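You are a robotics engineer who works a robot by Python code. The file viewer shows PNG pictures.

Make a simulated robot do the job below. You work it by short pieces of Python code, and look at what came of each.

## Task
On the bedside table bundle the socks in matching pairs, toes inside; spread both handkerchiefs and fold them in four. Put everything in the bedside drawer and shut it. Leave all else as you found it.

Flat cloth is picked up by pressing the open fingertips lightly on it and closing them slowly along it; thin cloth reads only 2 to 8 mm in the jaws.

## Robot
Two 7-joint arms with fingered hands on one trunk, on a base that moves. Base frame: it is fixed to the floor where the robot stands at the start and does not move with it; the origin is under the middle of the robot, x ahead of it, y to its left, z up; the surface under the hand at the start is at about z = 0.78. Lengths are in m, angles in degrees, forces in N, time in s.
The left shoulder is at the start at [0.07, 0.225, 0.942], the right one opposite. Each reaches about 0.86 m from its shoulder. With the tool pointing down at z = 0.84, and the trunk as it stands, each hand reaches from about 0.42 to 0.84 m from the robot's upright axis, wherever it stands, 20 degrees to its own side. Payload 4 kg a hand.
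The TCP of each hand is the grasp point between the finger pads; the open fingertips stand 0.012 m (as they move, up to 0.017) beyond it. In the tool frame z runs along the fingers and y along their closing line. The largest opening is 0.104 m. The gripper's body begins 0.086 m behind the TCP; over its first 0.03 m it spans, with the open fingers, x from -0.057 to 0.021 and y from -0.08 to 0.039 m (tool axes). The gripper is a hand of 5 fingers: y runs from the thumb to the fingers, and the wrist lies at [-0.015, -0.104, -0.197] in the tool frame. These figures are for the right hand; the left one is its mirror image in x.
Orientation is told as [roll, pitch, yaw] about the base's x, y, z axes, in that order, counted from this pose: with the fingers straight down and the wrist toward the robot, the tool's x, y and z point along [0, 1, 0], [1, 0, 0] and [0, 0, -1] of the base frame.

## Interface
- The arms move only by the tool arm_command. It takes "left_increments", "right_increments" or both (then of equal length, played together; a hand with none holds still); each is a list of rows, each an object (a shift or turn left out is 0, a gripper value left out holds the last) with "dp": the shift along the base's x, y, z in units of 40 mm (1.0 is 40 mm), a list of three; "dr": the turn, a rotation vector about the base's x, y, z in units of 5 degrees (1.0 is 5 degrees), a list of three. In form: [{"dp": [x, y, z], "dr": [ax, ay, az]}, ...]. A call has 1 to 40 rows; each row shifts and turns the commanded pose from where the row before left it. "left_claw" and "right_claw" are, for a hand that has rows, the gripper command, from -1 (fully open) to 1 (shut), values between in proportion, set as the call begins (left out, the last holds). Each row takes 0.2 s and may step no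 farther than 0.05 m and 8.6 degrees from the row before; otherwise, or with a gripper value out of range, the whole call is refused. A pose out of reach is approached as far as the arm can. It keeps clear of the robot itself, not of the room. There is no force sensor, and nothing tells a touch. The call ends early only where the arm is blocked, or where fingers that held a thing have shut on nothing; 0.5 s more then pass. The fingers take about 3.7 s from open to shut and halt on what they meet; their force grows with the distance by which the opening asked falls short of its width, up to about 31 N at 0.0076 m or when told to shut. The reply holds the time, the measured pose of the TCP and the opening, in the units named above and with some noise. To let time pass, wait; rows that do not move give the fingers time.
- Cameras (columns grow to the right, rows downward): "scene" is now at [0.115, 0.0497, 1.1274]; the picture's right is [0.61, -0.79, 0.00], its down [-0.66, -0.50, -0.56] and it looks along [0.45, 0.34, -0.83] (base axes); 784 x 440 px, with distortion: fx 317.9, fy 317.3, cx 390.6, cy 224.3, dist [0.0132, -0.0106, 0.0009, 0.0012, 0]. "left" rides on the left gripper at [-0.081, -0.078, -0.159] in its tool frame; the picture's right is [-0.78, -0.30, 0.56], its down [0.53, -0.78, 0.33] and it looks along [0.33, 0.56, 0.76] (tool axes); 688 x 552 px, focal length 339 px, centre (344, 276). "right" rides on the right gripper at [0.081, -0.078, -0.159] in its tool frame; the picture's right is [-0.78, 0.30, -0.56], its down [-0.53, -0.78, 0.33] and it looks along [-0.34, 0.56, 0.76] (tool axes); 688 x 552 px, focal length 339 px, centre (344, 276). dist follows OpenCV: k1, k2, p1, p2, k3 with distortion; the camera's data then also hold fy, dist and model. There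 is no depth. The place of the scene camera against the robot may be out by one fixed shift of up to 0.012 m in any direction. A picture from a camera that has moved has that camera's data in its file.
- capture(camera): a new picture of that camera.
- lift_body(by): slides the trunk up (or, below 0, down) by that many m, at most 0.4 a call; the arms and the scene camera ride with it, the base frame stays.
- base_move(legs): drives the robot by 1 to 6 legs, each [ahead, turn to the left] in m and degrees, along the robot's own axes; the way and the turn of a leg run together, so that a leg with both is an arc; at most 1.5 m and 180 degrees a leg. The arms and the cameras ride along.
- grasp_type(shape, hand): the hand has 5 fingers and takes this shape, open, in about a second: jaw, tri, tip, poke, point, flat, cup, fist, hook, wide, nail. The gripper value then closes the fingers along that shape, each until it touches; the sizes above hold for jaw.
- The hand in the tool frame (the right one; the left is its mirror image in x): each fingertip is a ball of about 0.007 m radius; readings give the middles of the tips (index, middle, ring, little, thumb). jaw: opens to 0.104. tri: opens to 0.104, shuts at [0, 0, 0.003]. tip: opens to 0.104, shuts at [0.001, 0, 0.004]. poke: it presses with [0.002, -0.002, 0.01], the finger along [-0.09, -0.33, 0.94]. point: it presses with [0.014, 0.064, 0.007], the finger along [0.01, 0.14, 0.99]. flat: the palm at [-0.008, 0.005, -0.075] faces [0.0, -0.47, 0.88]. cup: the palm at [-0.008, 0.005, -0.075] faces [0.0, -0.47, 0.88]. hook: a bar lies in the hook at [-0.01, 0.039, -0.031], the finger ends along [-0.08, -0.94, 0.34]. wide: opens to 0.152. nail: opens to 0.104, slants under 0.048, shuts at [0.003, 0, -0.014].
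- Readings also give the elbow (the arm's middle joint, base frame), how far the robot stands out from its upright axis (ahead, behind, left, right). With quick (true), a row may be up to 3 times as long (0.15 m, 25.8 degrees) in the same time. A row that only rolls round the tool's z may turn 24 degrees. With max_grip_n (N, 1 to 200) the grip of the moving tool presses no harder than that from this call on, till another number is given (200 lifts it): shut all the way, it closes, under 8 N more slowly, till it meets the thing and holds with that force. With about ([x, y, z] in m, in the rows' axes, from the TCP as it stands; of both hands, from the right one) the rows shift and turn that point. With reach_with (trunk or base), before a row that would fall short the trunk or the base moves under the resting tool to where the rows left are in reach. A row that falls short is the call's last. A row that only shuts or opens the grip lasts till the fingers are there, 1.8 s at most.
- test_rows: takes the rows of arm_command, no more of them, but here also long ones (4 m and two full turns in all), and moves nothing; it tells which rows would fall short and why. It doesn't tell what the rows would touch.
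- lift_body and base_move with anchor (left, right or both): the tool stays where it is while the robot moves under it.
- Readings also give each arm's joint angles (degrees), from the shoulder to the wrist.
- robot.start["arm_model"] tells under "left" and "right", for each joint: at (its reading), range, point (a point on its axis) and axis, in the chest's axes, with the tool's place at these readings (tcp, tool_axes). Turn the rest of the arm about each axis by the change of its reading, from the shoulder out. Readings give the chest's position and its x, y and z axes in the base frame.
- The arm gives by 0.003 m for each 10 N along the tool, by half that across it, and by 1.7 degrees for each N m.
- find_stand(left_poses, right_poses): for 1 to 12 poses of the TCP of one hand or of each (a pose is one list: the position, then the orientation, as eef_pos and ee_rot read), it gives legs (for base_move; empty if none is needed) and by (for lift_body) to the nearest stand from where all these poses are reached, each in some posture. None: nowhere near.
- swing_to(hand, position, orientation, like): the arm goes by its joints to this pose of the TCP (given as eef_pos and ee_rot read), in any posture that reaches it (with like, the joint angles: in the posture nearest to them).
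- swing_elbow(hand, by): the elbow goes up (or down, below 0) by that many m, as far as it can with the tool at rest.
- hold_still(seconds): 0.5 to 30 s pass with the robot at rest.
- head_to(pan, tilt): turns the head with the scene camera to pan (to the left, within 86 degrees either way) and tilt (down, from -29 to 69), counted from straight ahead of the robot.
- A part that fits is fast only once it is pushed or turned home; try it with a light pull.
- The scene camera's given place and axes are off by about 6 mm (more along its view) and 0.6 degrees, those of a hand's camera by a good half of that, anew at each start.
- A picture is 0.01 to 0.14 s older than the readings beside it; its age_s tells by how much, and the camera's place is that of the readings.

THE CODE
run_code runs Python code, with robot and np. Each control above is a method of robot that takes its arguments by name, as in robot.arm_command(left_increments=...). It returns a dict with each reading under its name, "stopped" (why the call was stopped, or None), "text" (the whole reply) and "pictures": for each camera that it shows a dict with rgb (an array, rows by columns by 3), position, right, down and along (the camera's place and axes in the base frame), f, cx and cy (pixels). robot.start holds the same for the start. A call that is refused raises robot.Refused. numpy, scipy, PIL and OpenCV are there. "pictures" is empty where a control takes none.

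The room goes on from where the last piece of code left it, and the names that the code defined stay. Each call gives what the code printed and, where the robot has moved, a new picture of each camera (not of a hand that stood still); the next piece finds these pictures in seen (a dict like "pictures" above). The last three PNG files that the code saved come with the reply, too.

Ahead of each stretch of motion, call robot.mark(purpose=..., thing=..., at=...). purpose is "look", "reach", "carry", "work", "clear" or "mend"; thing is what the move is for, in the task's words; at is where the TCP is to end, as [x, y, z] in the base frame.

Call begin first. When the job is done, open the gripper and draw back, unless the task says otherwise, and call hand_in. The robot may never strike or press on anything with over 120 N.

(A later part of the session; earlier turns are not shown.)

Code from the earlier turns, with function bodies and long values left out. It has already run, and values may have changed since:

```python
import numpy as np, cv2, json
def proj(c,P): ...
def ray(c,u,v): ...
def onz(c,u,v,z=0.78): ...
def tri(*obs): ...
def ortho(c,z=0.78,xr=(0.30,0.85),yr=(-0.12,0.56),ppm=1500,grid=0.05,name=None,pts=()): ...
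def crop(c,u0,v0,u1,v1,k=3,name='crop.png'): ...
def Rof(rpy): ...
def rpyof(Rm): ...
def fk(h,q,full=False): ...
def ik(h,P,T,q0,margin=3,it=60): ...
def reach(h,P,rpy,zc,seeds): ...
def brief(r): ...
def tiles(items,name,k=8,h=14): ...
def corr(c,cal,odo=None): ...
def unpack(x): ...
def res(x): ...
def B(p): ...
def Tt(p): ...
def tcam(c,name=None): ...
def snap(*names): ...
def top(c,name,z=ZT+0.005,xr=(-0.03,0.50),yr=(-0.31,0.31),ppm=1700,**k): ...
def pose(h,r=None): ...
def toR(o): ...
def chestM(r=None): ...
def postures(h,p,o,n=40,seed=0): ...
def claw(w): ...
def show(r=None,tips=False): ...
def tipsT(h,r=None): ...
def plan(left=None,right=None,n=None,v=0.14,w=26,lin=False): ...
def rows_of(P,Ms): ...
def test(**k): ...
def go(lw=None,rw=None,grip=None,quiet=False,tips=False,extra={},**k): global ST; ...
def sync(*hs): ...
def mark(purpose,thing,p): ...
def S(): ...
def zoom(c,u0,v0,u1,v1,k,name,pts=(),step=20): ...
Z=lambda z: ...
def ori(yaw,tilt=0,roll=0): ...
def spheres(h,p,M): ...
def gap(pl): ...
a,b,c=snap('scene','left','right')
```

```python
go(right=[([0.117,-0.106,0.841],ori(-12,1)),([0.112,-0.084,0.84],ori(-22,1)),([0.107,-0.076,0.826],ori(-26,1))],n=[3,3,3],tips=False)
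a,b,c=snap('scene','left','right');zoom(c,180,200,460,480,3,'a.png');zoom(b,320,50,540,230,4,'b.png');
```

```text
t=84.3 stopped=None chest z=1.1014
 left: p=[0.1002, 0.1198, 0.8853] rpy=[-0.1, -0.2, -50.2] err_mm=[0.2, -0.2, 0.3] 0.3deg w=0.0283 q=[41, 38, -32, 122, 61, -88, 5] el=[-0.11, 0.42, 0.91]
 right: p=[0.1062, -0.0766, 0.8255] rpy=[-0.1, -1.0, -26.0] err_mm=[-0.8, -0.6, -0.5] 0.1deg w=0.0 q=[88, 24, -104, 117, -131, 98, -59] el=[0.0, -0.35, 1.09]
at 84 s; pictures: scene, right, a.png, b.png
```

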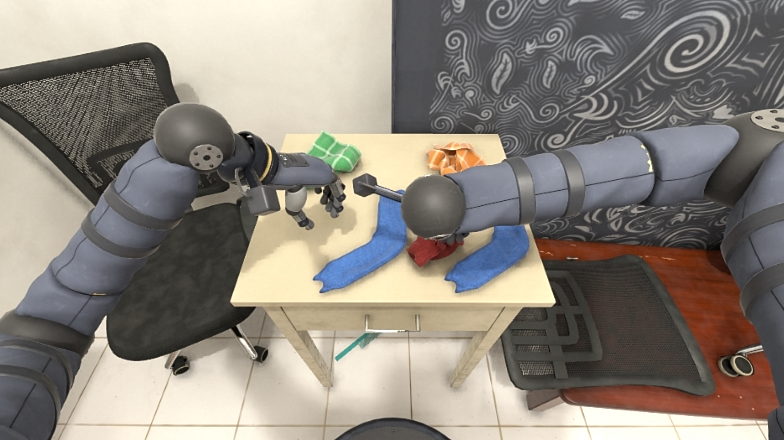

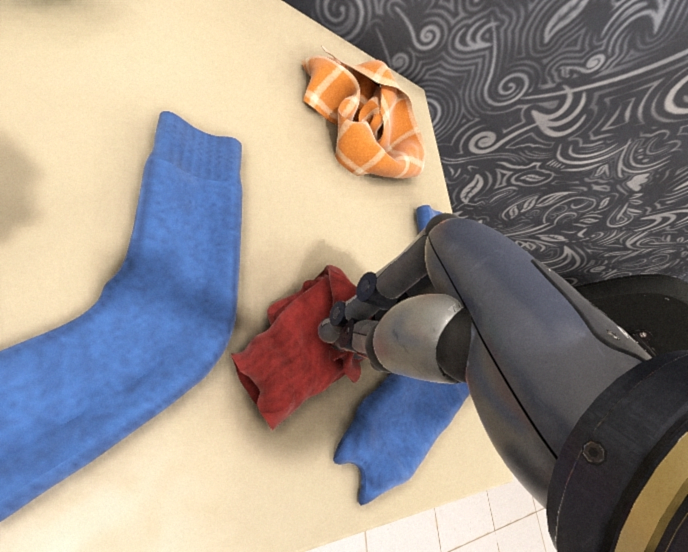

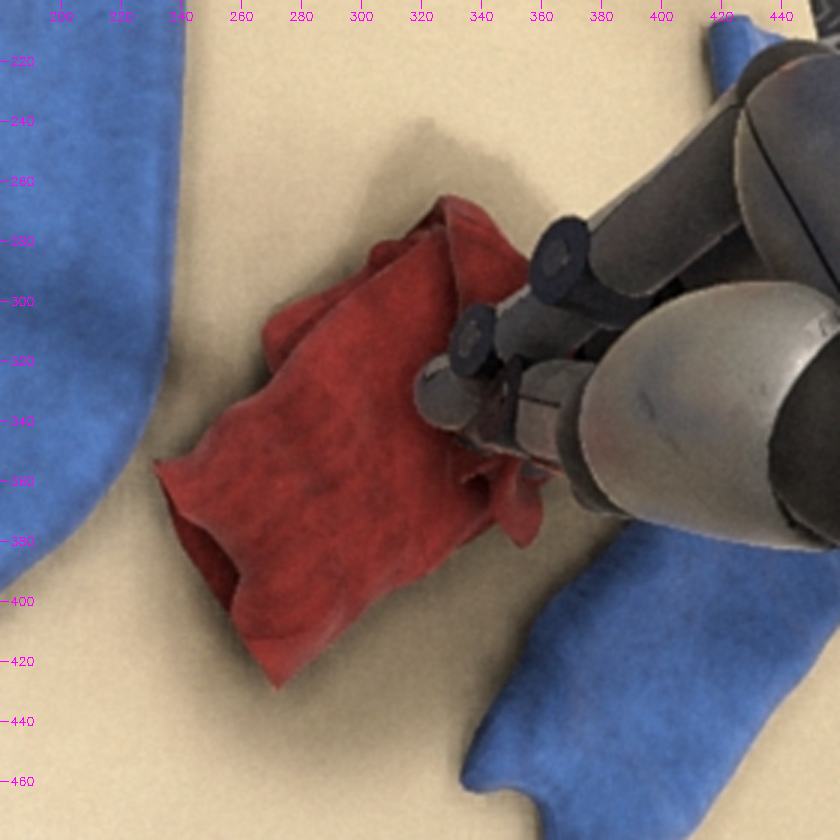

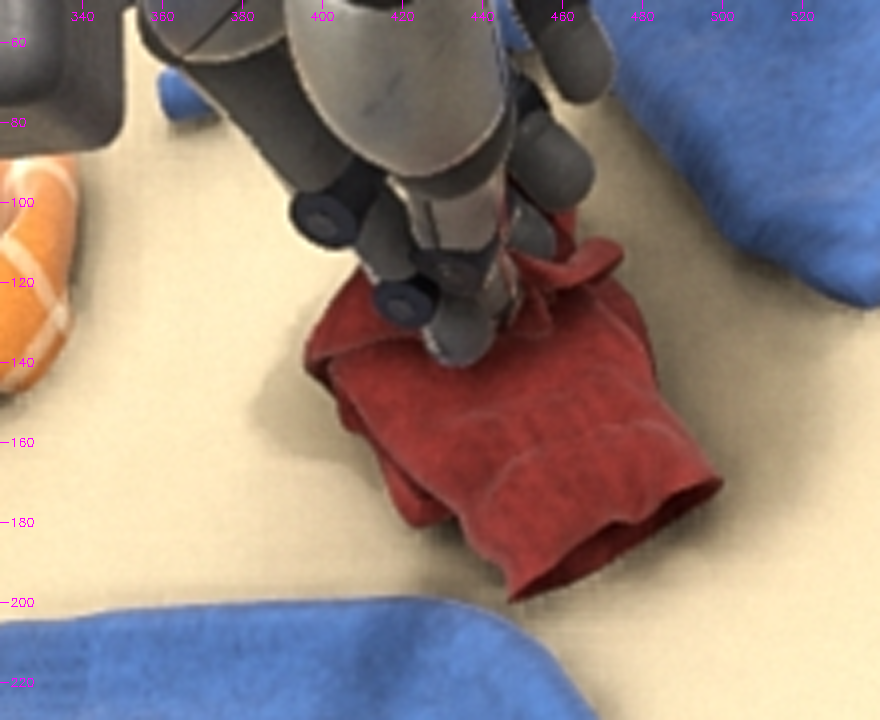

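```python
mark('clear','red sock bundle',[0.14,-0.17,0.88])
go(right=[([0.105,-0.075,0.817],None),([0.101,-0.073,0.818],None)],n=[2,5],rw=0.03,grip=200,quiet=True)
go(right=[([0.098,-0.074,0.85],ori(-20,1)),([0.15,-0.17,0.885],ori(0,0))],n=[3,6],tips=True)
a,b,c=snap('scene','left','right');zoom(c,30,200,330,500,3,'a.png');zoom(b,320,50,540,230,4,'b.png');top(a,'c.png',z=0.80,xr=(0.02,0.22),yr=(-0.18,0.02),ppm=4000,grid=0.02);
```

```text
t=88.6 stopped=None chest z=1.1014
 left: p=[0.1002, 0.1198, 0.8852] rpy=[-0.1, -0.1, -50.2] err_mm=[0.2, -0.2, 0.2] 0.3deg w=0.0283 q=[41, 38, -32, 122, 61, -88, 5] el=[-0.11, 0.42, 0.91]
    tips [[-0.0063, 0.0224, 0.0035], [0.0115, 0.022, 0.0046], [0.0271, 0.0236, 0.0002], [0.0433, 0.0243, -0.0125], [-0.0001, -0.0231, 0.0029]] low z [0.8748, 0.8736, 0.878, 0.8907, 0.8753]
 right: p=[0.1498, -0.1707, 0.8848] rpy=[-0.1, 0.0, -0.0] err_mm=[-0.2, -0.7, -0.2] 0.1deg w=0.0315 q=[97, 49, -102, 120, -126, 72, -101] el=[-0.08, -0.47, 1.13]
    tips [[0.0059, 0.0221, 0.0038], [-0.0111, 0.0213, 0.0049], [-0.0272, 0.0216, -0.0006], [-0.0426, 0.024, -0.0116], [-0.001, -0.0239, 0.0026]] low z [0.874, 0.8729, 0.8784, 0.8895, 0.8752]
at 89 s; pictures: scene, right, a.png, b.png, c.png
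```

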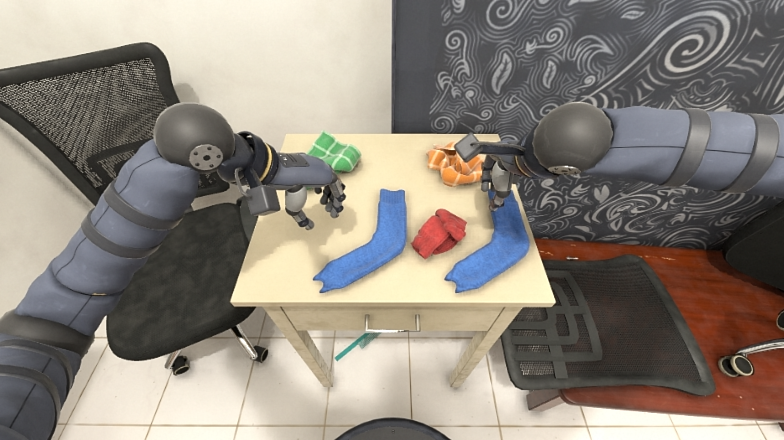

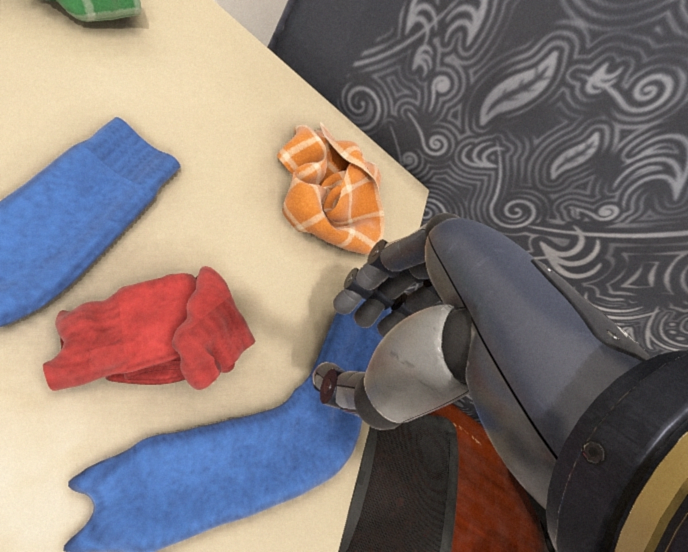

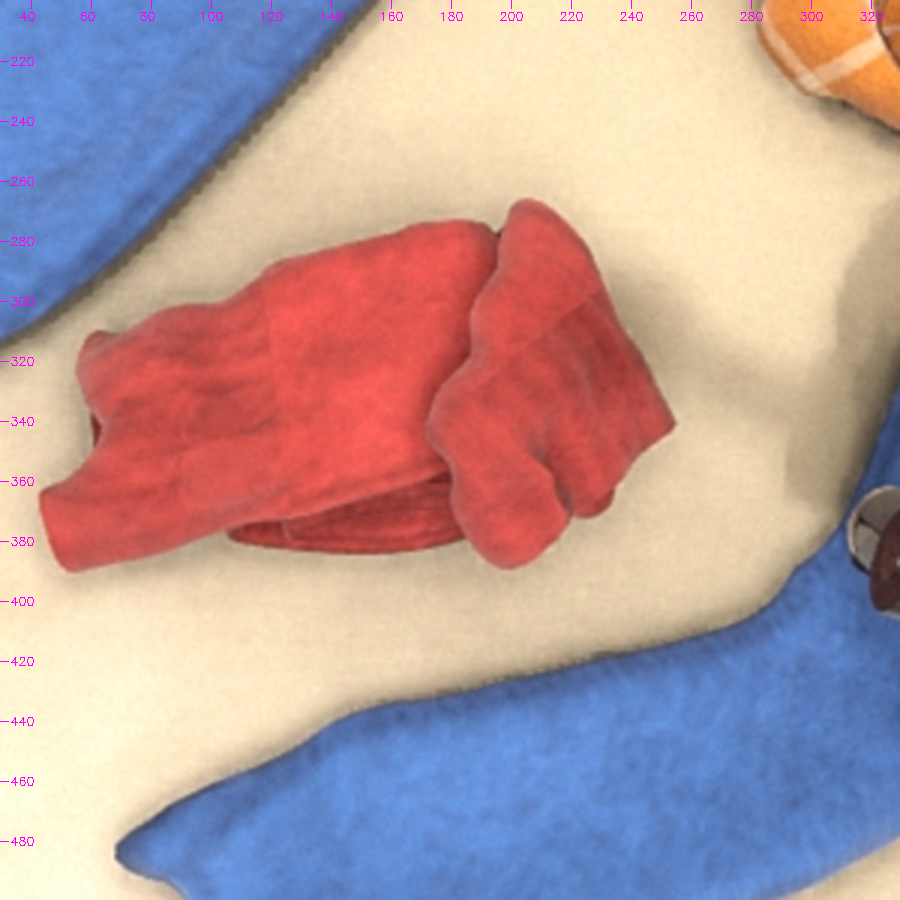

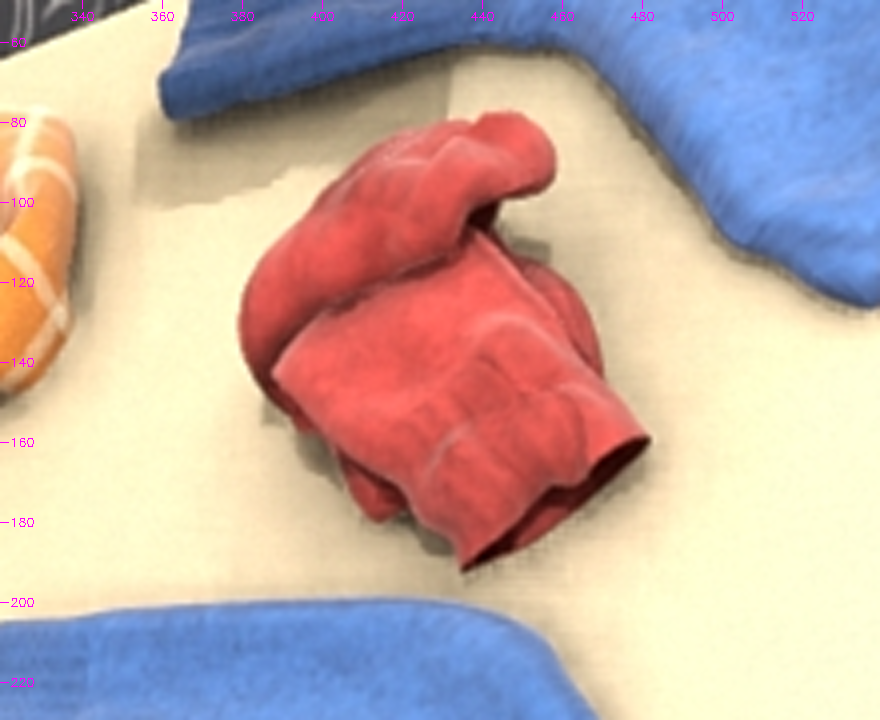

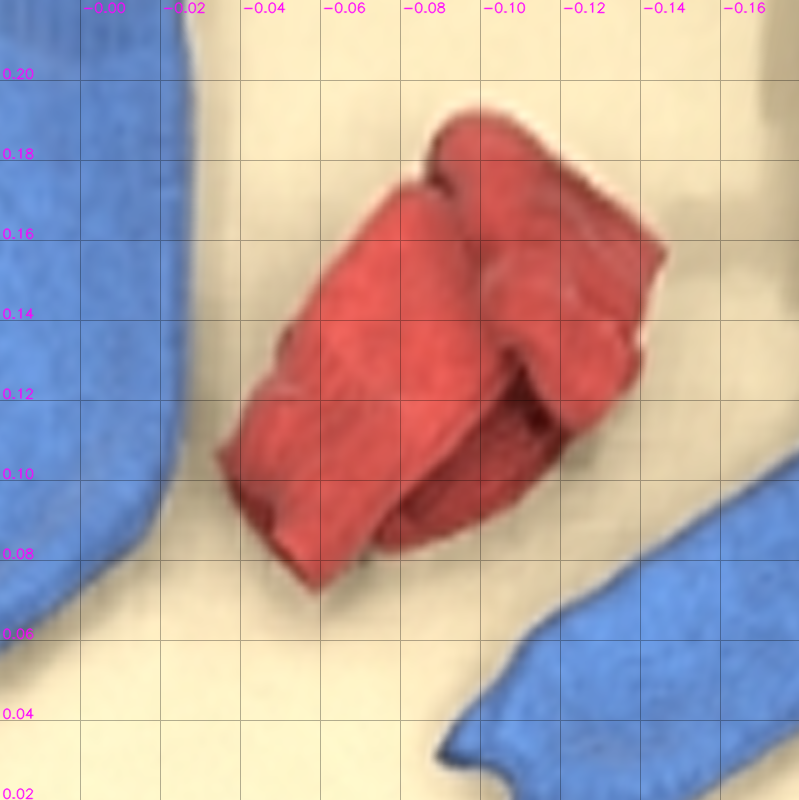

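```python
def unortho(c,u,v,z): return proj(c,[u,v,z])
print('far corner',tri((c,254,340),(a,*unortho(a,0.157,-0.146,0.8))))
print('near lobe',tri((c,200,378),(b,450,86),(a,*unortho(a,0.12,-0.125,0.8))))
print('top cuff R',tri((c,53,389),(b,482,159),(a,*unortho(a,0.072,-0.059,0.8))))
print('top cuff L',tri((c,60,311),(b,436,192),(a,*unortho(a,0.106,-0.034,0.8))))
print('fold L',tri((c,186,274),(b,388,142),(a,*unortho(a,0.174,-0.082,0.8))))
print('ridge',tri((c,176,340),(b,430,86),(a,*unortho(a,0.143,-0.105,0.8))))
print('back lobe',tri((c,207,272),(a,*unortho(a,0.187,-0.098,0.8))))
top(b,'a.png',z=0.81,xr=(0.02,0.22),yr=(-0.18,0.02),ppm=4000,grid=0.02);top(c,'b.png',z=0.81,xr=(0.02,0.22),yr=(-0.18,0.02),ppm=4000,grid=0.02);
```

```text
far corner (array([ 0.15018173, -0.14268388,  0.80868725]), [0.0006, 0.0006])
near lobe (array([ 0.10996223, -0.12123195,  0.81745908]), [0.0012, 0.0014, 0.002])
top cuff R (array([ 0.0779713 , -0.05942617,  0.79202129]), [0.0013, 0.0004, 0.0011])
top cuff L (array([ 0.11648258, -0.03454336,  0.78560212]), [0.0011, 0.0003, 0.0008])
fold L (array([ 0.16725193, -0.080267  ,  0.8093366 ]), [0.0004, 0.0005, 0.0007])
ridge (array([ 0.11482288, -0.09709483,  0.84304038]), [0.0037, 0.0025, 0.0038])
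back lobe (array([ 0.17019251, -0.09199036,  0.82114925]), [0.0019, 0.0019])
at 89 s; pictures: a.png, b.png
```

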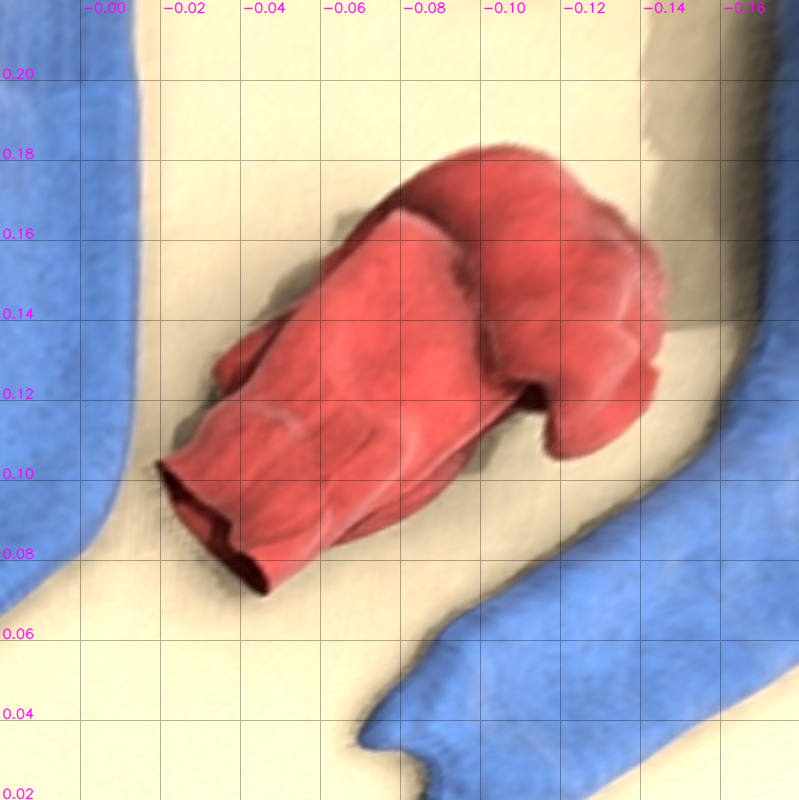

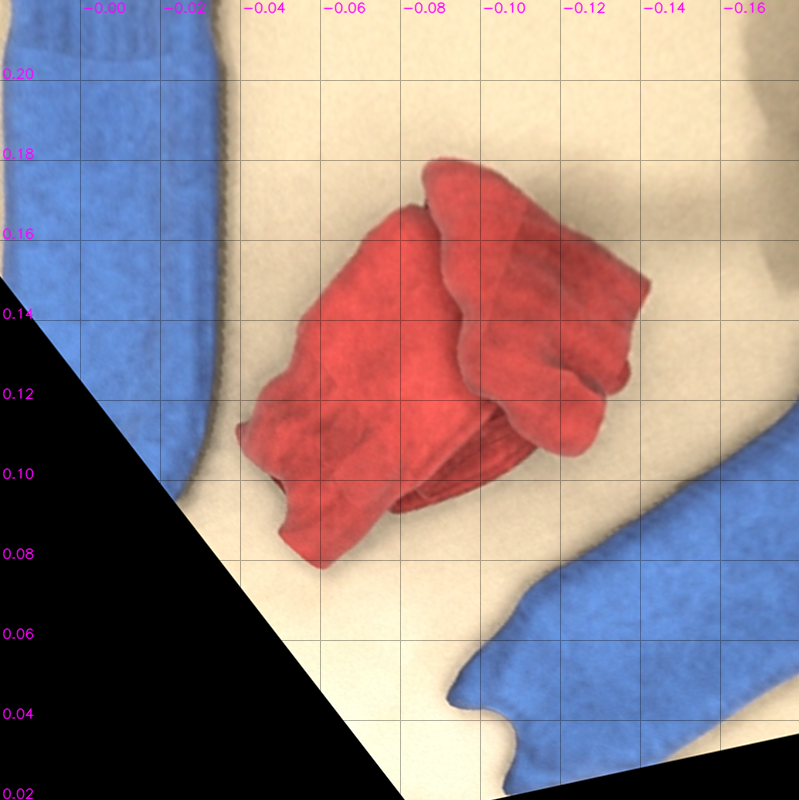

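```python
pc=np.array([0.133,-0.092,0])
k=dict(left=[([0.115,0.0,0.885],ori(-47)),(pc+Z(0.86),ori(-45)),(pc+Z(0.83),None)],right=[([0.21,-0.225,0.89],ori(0)),([0.235,-0.24,0.89],None),(None,None)],n=[6,6,3])
print(gap(plan(**k))); test(**k)
mark('reach','red sock bundle',pc+Z(0.796))
go(**k,lw=0.104,tips=True)
a,b,c=snap('scene','left','right')
tp=tipsT('left'); tp[:,2]=0.79
zoom(b,200,200,500,500,3,'a.png',tp);zoom(c,0,250,300,552,3,'b.png',tp);
```

```text
[0.146 0.14  0.131 0.12  0.108 0.095 0.083 0.071 0.059 0.05  0.044 0.043
 0.046 0.056 0.067 0.072]
TEST 15 rows: every row is in reach
left fingertips at the last pose, as now bent (base frame): [[0.528, 0.117, 0.826], [0.541, 0.128, 0.826], [0.553, 0.138, 0.83], [0.566, 0.147, 0.842], [0.503, 0.154, 0.827]]
right fingertips at the last pose, as now bent (base frame): [[0.633, -0.012, 0.885], [0.631, -0.029, 0.885], [0.63, -0.045, 0.889], [0.631, -0.061, 0.901], [0.586, -0.015, 0.886]]
t=92.2 stopped=None chest z=1.1018
 left: p=[0.1328, -0.0928, 0.8299] rpy=[0.2, 0.1, -44.9] err_mm=[-0.2, -0.8, -0.1] 0.2deg w=0.099 q=[49, 7, -55, 100, 35, -84, 21] el=[-0.05, 0.25, 0.89]
    tips [[-0.0056, 0.0579, 0.0029], [0.0111, 0.0596, 0.004], [0.0284, 0.0602, 0.0001], [0.0432, 0.0564, -0.0184], [0.0002, -0.0586, 0.0016]] low z [0.8199, 0.8188, 0.8228, 0.8414, 0.8214]
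 right: p=[0.2344, -0.2408, 0.889] rpy=[-0.1, 0.0, -0.1] err_mm=[-0.6, -0.8, -1.0] 0.2deg w=0.0315 q=[98, 51, -103, 102, -118, 60, -120] el=[-0.09, -0.47, 1.13]
    tips [[0.0059, 0.0221, 0.0038], [-0.0111, 0.0213, 0.0049], [-0.0272, 0.0216, -0.0006], [-0.0426, 0.024, -0.0116], [-0.001, -0.0239, 0.0026]] low z [0.8782, 0.8771, 0.8826, 0.8937, 0.8794]
at 92 s; pictures: scene, right, left, a.png, b.png
```

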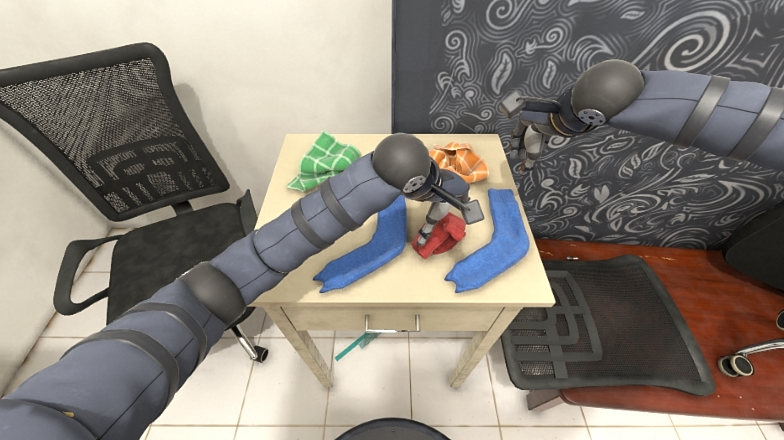

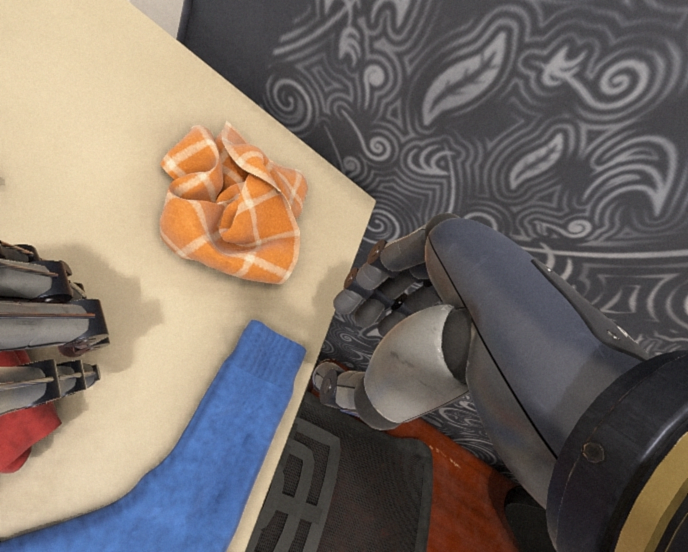

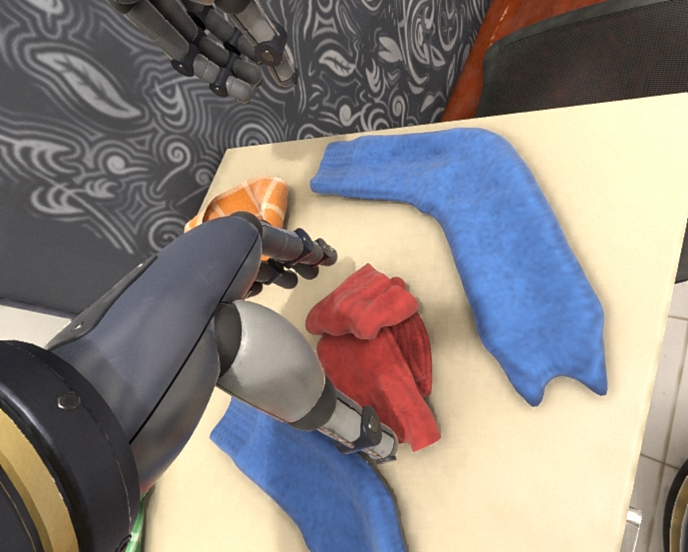

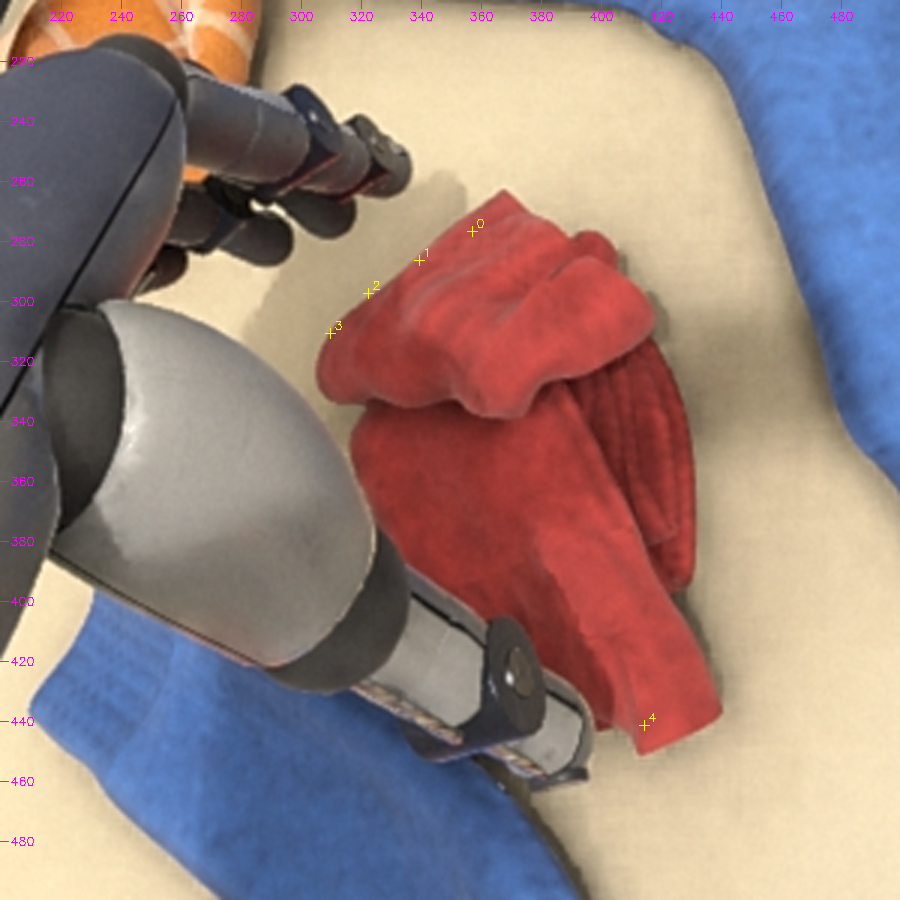

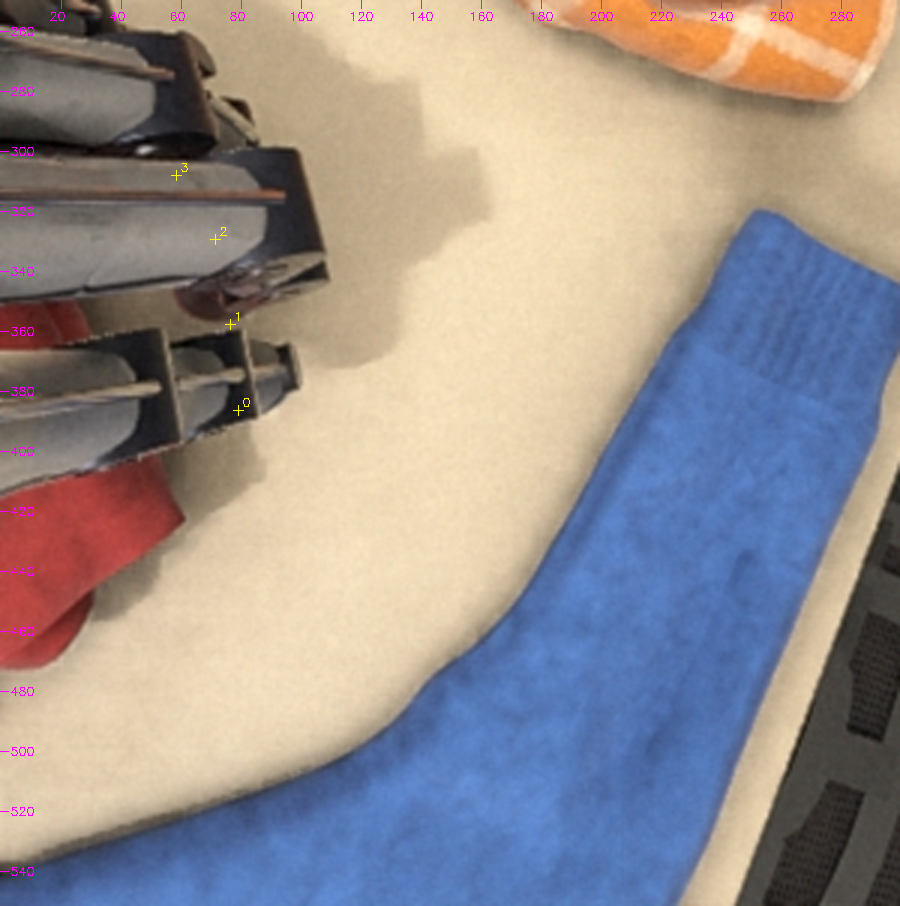

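```python
go(left=[(pc+[-0.001,0.001,0.7945],ori(-45,1))],n=5,quiet=True)
go(left=[(None,None)],n=12,lw=0.03,grip=8,tips=True)
a,b,c=snap('scene','left','right');zoom(b,220,220,480,480,3,'a.png');zoom(a,380,180,500,290,7,'b.png');
```

```text
t=97.7 stopped=None chest z=1.1018
 left: p=[0.1326, -0.0917, 0.7944] rpy=[0.0, -1.2, -44.9] err_mm=[0.6, -0.7, -0.1] 0.2deg w=0.0301 q=[45, 9, -56, 99, 32, -78, 20] el=[-0.06, 0.26, 0.88]
    tips [[-0.0057, 0.0215, 0.0043], [0.0113, 0.0217, 0.0041], [0.0275, 0.0227, 0.0012], [0.0435, 0.0241, -0.0119], [-0.0001, -0.0235, 0.0032]] low z [0.7836, 0.7838, 0.7867, 0.7998, 0.7837]
 right: p=[0.2344, -0.2408, 0.8891] rpy=[-0.1, 0.0, -0.1] err_mm=[-0.6, -0.8, -0.9] 0.2deg w=0.0315 q=[98, 51, -103, 102, -118, 60, -120] el=[-0.09, -0.47, 1.13]
    tips [[0.0059, 0.0221, 0.0038], [-0.0111, 0.0213, 0.0049], [-0.0272, 0.0216, -0.0006], [-0.0426, 0.024, -0.0116], [-0.001, -0.0239, 0.0026]] low z [0.8783, 0.8772, 0.8827, 0.8938, 0.8795]
at 98 s; pictures: scene, left, a.png, b.png
```

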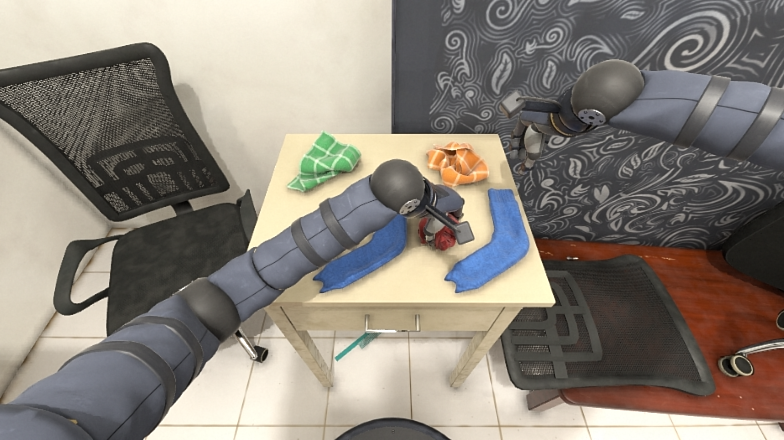

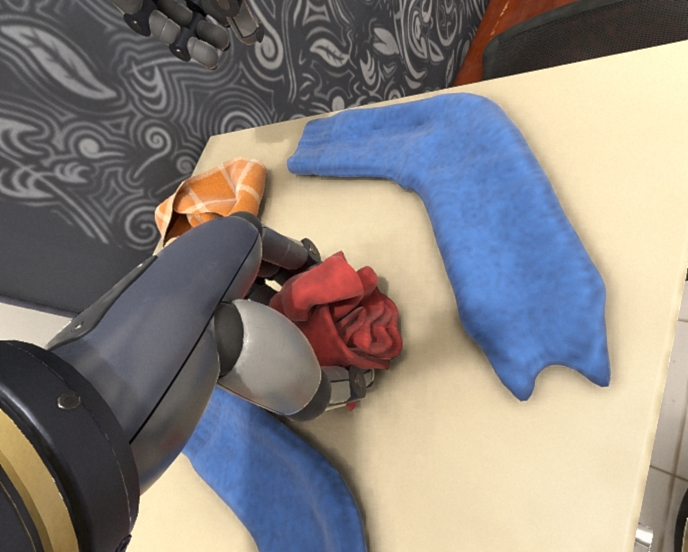

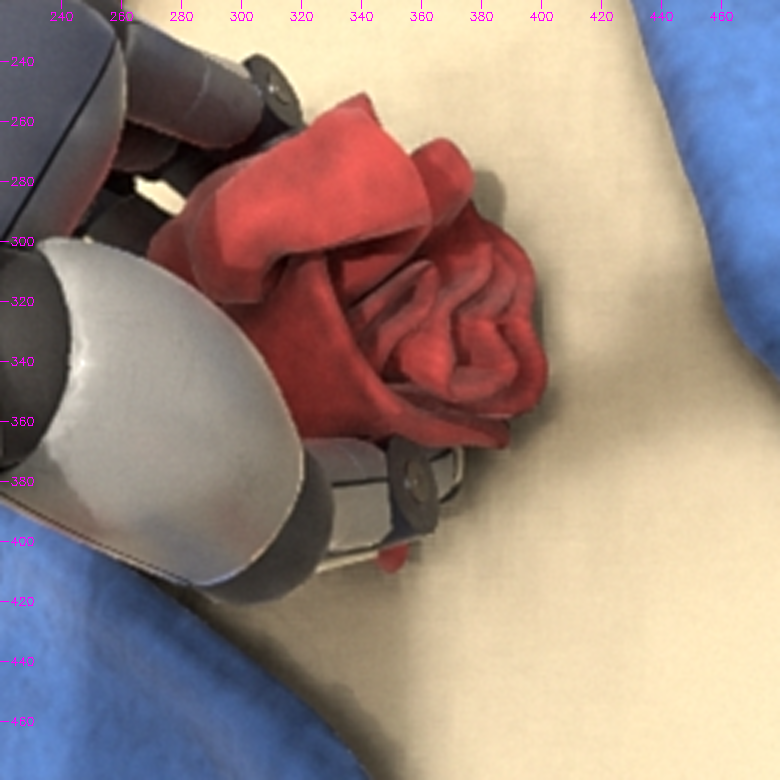

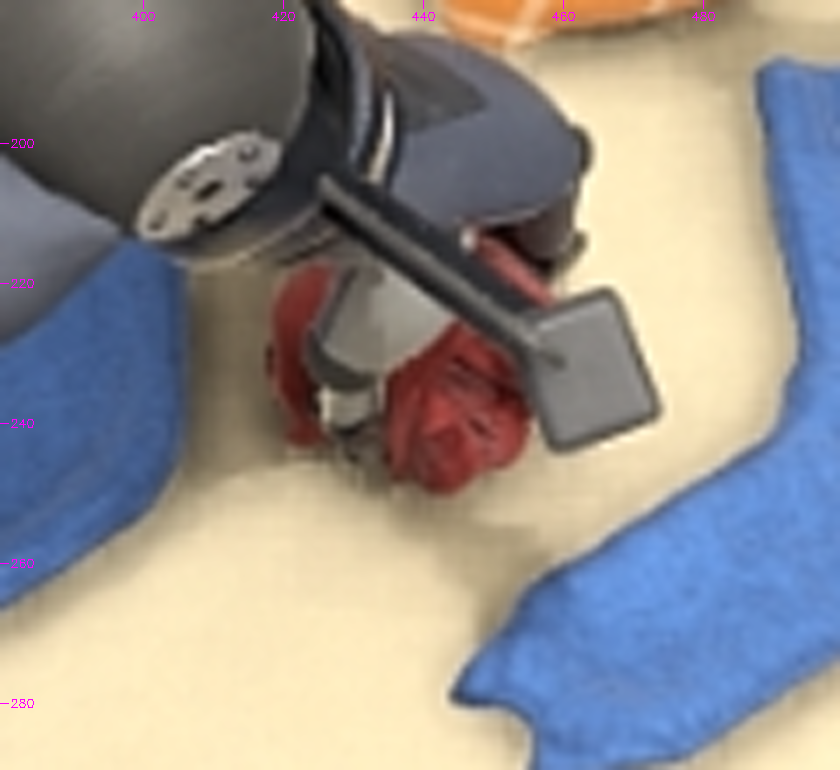

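```python
mark('carry','red sock bundle to the front left corner',[0.08,0.222,0.797])
go(left=[([0.131,-0.088,0.83],None),([0.122,-0.04,0.85],ori(-43,1))],n=[4,3],quiet=True)
a,b,c=snap('scene','left','right');zoom(b,220,220,480,480,3,'a.png');zoom(a,350,160,480,290,7,'b.png');show()
```

```text
t=99.5 stopped=None chest z=1.1018
 left: p=[0.1212, -0.0402, 0.8498] rpy=[-0.3, -1.0, -43.0] err_mm=[-0.8, -0.2, -0.2] 0.3deg w=0.0297 q=[47, 15, -50, 110, 37, -87, 22] el=[-0.06, 0.29, 0.89]
 right: p=[0.2344, -0.2407, 0.8891] rpy=[-0.1, 0.0, -0.1] err_mm=[-0.6, -0.7, -0.9] 0.2deg w=0.0315 q=[98, 51, -103, 102, -118, 60, -120] el=[-0.09, -0.47, 1.13]
at 100 s; pictures: scene, left, a.png, b.png
```

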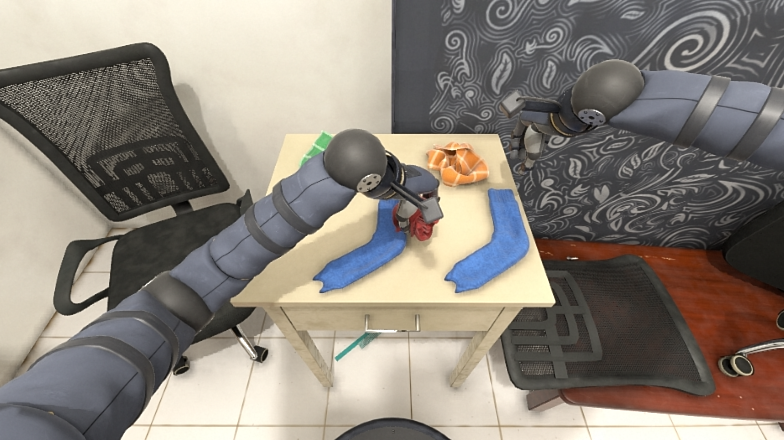

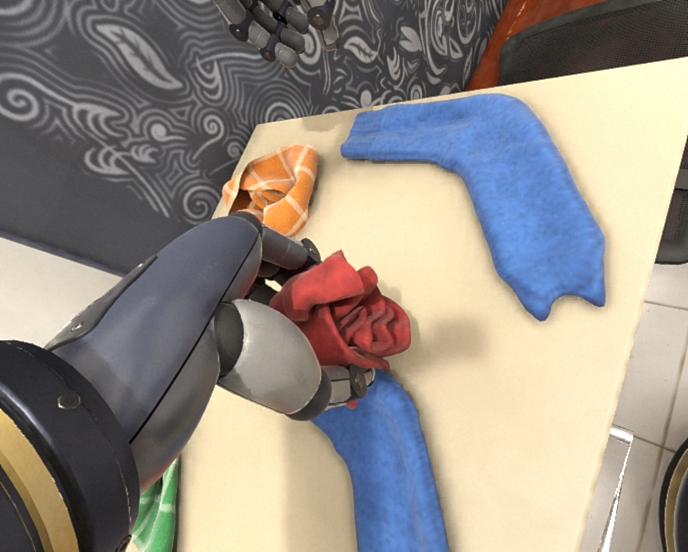

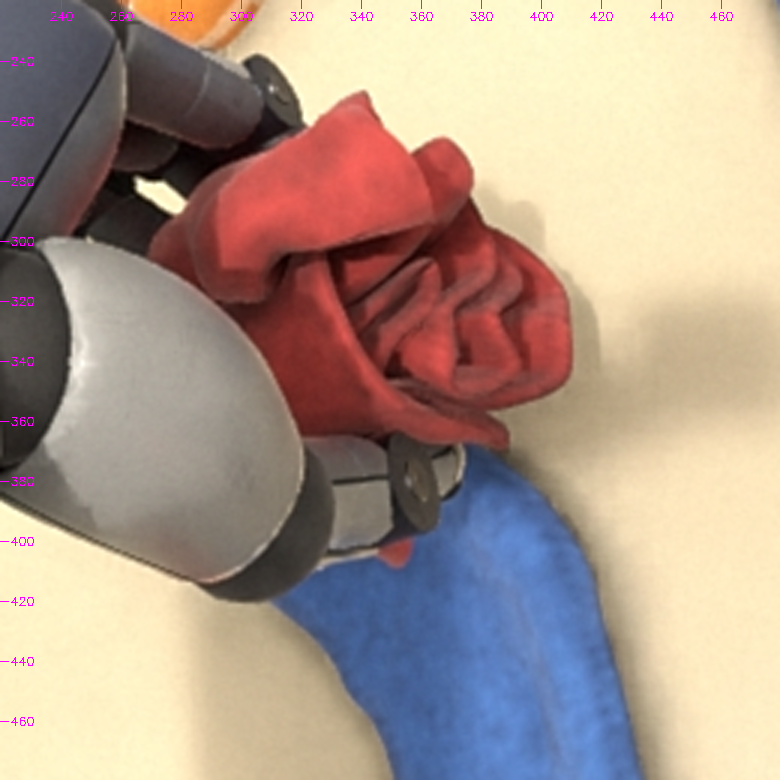

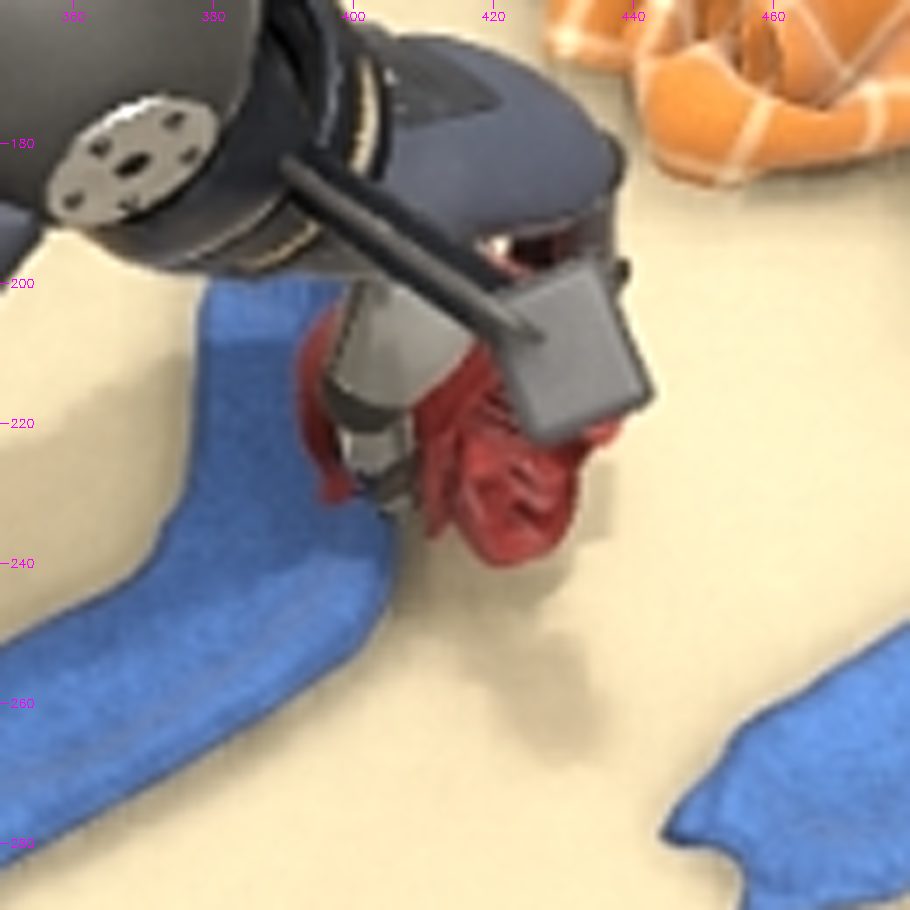

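```python
pr=np.array([0.082,0.226,0])
go(left=[(pr+[0.003,-0.02,0.845],ori(-27,1)),(pr+Z(0.797),ori(-25,1))],n=[10,4],quiet=True)
mark('clear','red sock bundle',pr+Z(0.87))
go(left=[(None,None)],n=8,lw=0.08,grip=200,quiet=True)
go(left=[(pr+Z(0.858),None),([0.06,0.08,0.875],ori(-45,1))],n=[5,6],tips=True)
a,b,c=snap('scene','left','right');zoom(a,220,190,350,310,7,'b.png');top(a,'c.png',z=0.80,xr=(0.0,0.2),yr=(0.1,0.3),ppm=4000,grid=0.02);
```

```text
t=107.9 stopped=None chest z=1.1018
 left: p=[0.0598, 0.0789, 0.8751] rpy=[0.0, -1.2, -44.9] err_mm=[-0.2, -1.1, 0.1] 0.2deg w=0.0815 q=[40, 36, -40, 131, 51, -89, 21] el=[-0.11, 0.4, 0.9]
    tips [[-0.0066, 0.0463, 0.0038], [0.011, 0.0475, 0.0038], [0.028, 0.0471, -0.0006], [0.0428, 0.0482, -0.0151], [-0.0007, -0.0479, 0.0031]] low z [0.8653, 0.8653, 0.8697, 0.8842, 0.864]
 right: p=[0.2344, -0.2406, 0.8892] rpy=[-0.1, 0.0, -0.1] err_mm=[-0.6, -0.6, -0.8] 0.2deg w=0.0315 q=[98, 51, -103, 102, -118, 60, -120] el=[-0.09, -0.47, 1.13]
    tips [[0.0059, 0.0221, 0.0038], [-0.0111, 0.0213, 0.0049], [-0.0272, 0.0216, -0.0006], [-0.0426, 0.024, -0.0116], [-0.001, -0.0239, 0.0026]] low z [0.8784, 0.8773, 0.8828, 0.8939, 0.8796]
at 108 s; pictures: scene, left, b.png, c.png
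```

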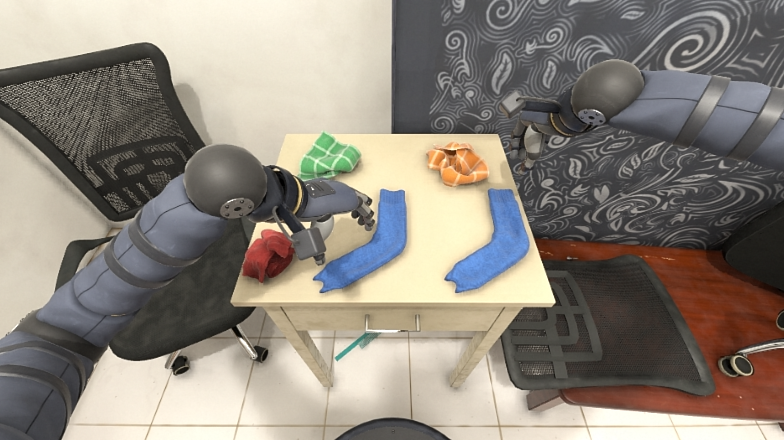

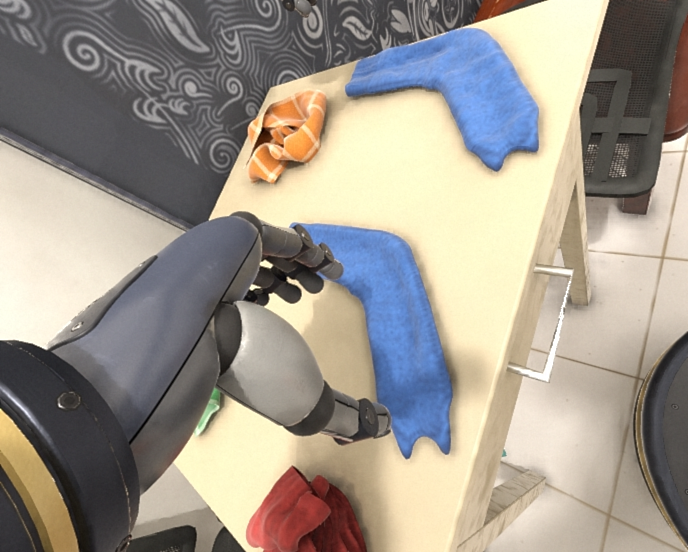

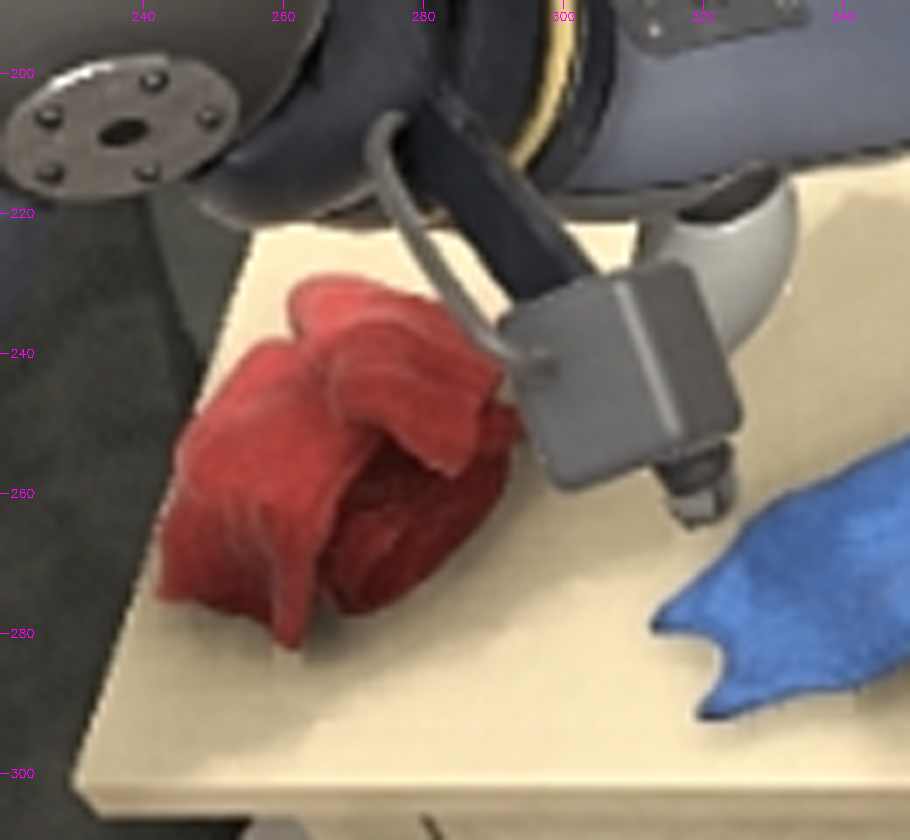

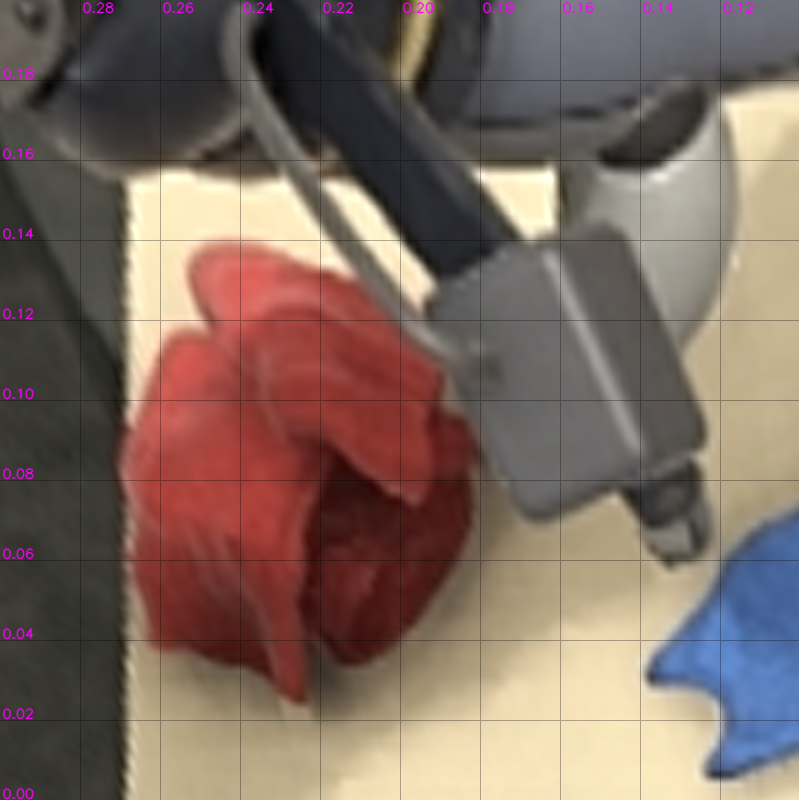

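```python
Lp=np.array([0.050,0.096,0]);Rp=np.array([0.229,0.003,0])
k=dict(left=[(Lp+[0.003,-0.005,0.85],ori(-53,1)),(Lp+Z(0.82),ori(-56.6,1)),(Lp+Z(0.7918),None)],right=[(Rp+[0,-0.04,0.86],ori(0,1)),(Rp+Z(0.82),None),(Rp+Z(0.7918),None)],n=[8,4,4])
print(gap(plan(**k)))
test(left=k['left']+[(Lp+[0.008,-0.012,0.865],None),(Lp+[-0.003,-0.27,0.865],None),(Lp+[0.008,-0.25,0.795],None),([0.148,-0.228,0.82],ori(-40))],right=k['right']+[(Rp+[-0.014,0,0.865],None),(Rp+[-0.025,-0.26,0.865],None),(Rp+[-0.014,-0.237,0.795],None),([0.27,-0.33,0.88],None)],v=0.2)
mark('reach','left blue sock',Rp+Z(0.793))
go(**k,lw=0.034,rw=0.034,tips=True)
a,b,c=snap('scene','left','right');zoom(b,220,220,480,480,3,'a.png');zoom(c,220,220,480,480,3,'b.png');
```

```text
[0.182 0.168 0.148 0.124 0.099 0.076 0.056 0.043 0.036 0.031 0.027 0.025
 0.023 0.023 0.023 0.023 0.023]
TEST 25 rows: every row is in reach
left fingertips at the last pose, as now bent (base frame): [[0.554, -0.037, 0.816], [0.566, -0.024, 0.816], [0.578, -0.012, 0.82], [0.589, -0.002, 0.835], [0.49, 0.033, 0.817]]
right fingertips at the last pose, as now bent (base frame): [[0.662, -0.104, 0.876], [0.661, -0.121, 0.876], [0.66, -0.137, 0.88], [0.66, -0.153, 0.892], [0.616, -0.107, 0.876]]
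t=111.5 stopped=None chest z=1.1021
 left: p=[0.0499, 0.0954, 0.7934] rpy=[0.1, -1.1, -56.4] err_mm=[-0.1, -0.6, 1.6] 0.2deg w=0.0329 q=[29, 42, -41, 126, 54, -73, 2] el=[-0.17, 0.43, 0.89]
    tips [[-0.0055, 0.0238, 0.0035], [0.0108, 0.0238, 0.0022], [0.0271, 0.0245, -0.0001], [0.0429, 0.0268, -0.0125], [0.0001, -0.0247, 0.0035]] low z [0.7833, 0.7847, 0.787, 0.7995, 0.7824]
 right: p=[0.2289, 0.0025, 0.7939] rpy=[-0.1, -1.1, -0.1] err_mm=[-0.1, -0.5, 2.1] 0.2deg w=0.035 q=[86, 14, -105, 87, -133, 68, -93] el=[0.02, -0.29, 1.08]
    tips [[0.0065, 0.0242, 0.0041], [-0.0106, 0.0238, 0.0039], [-0.0277, 0.0241, 0.0], [-0.0419, 0.0274, -0.0114], [0.0, -0.025, 0.002]] low z [0.7833, 0.7835, 0.7874, 0.7989, 0.7844]
at 111 s; pictures: scene, right, left, a.png, b.png
```

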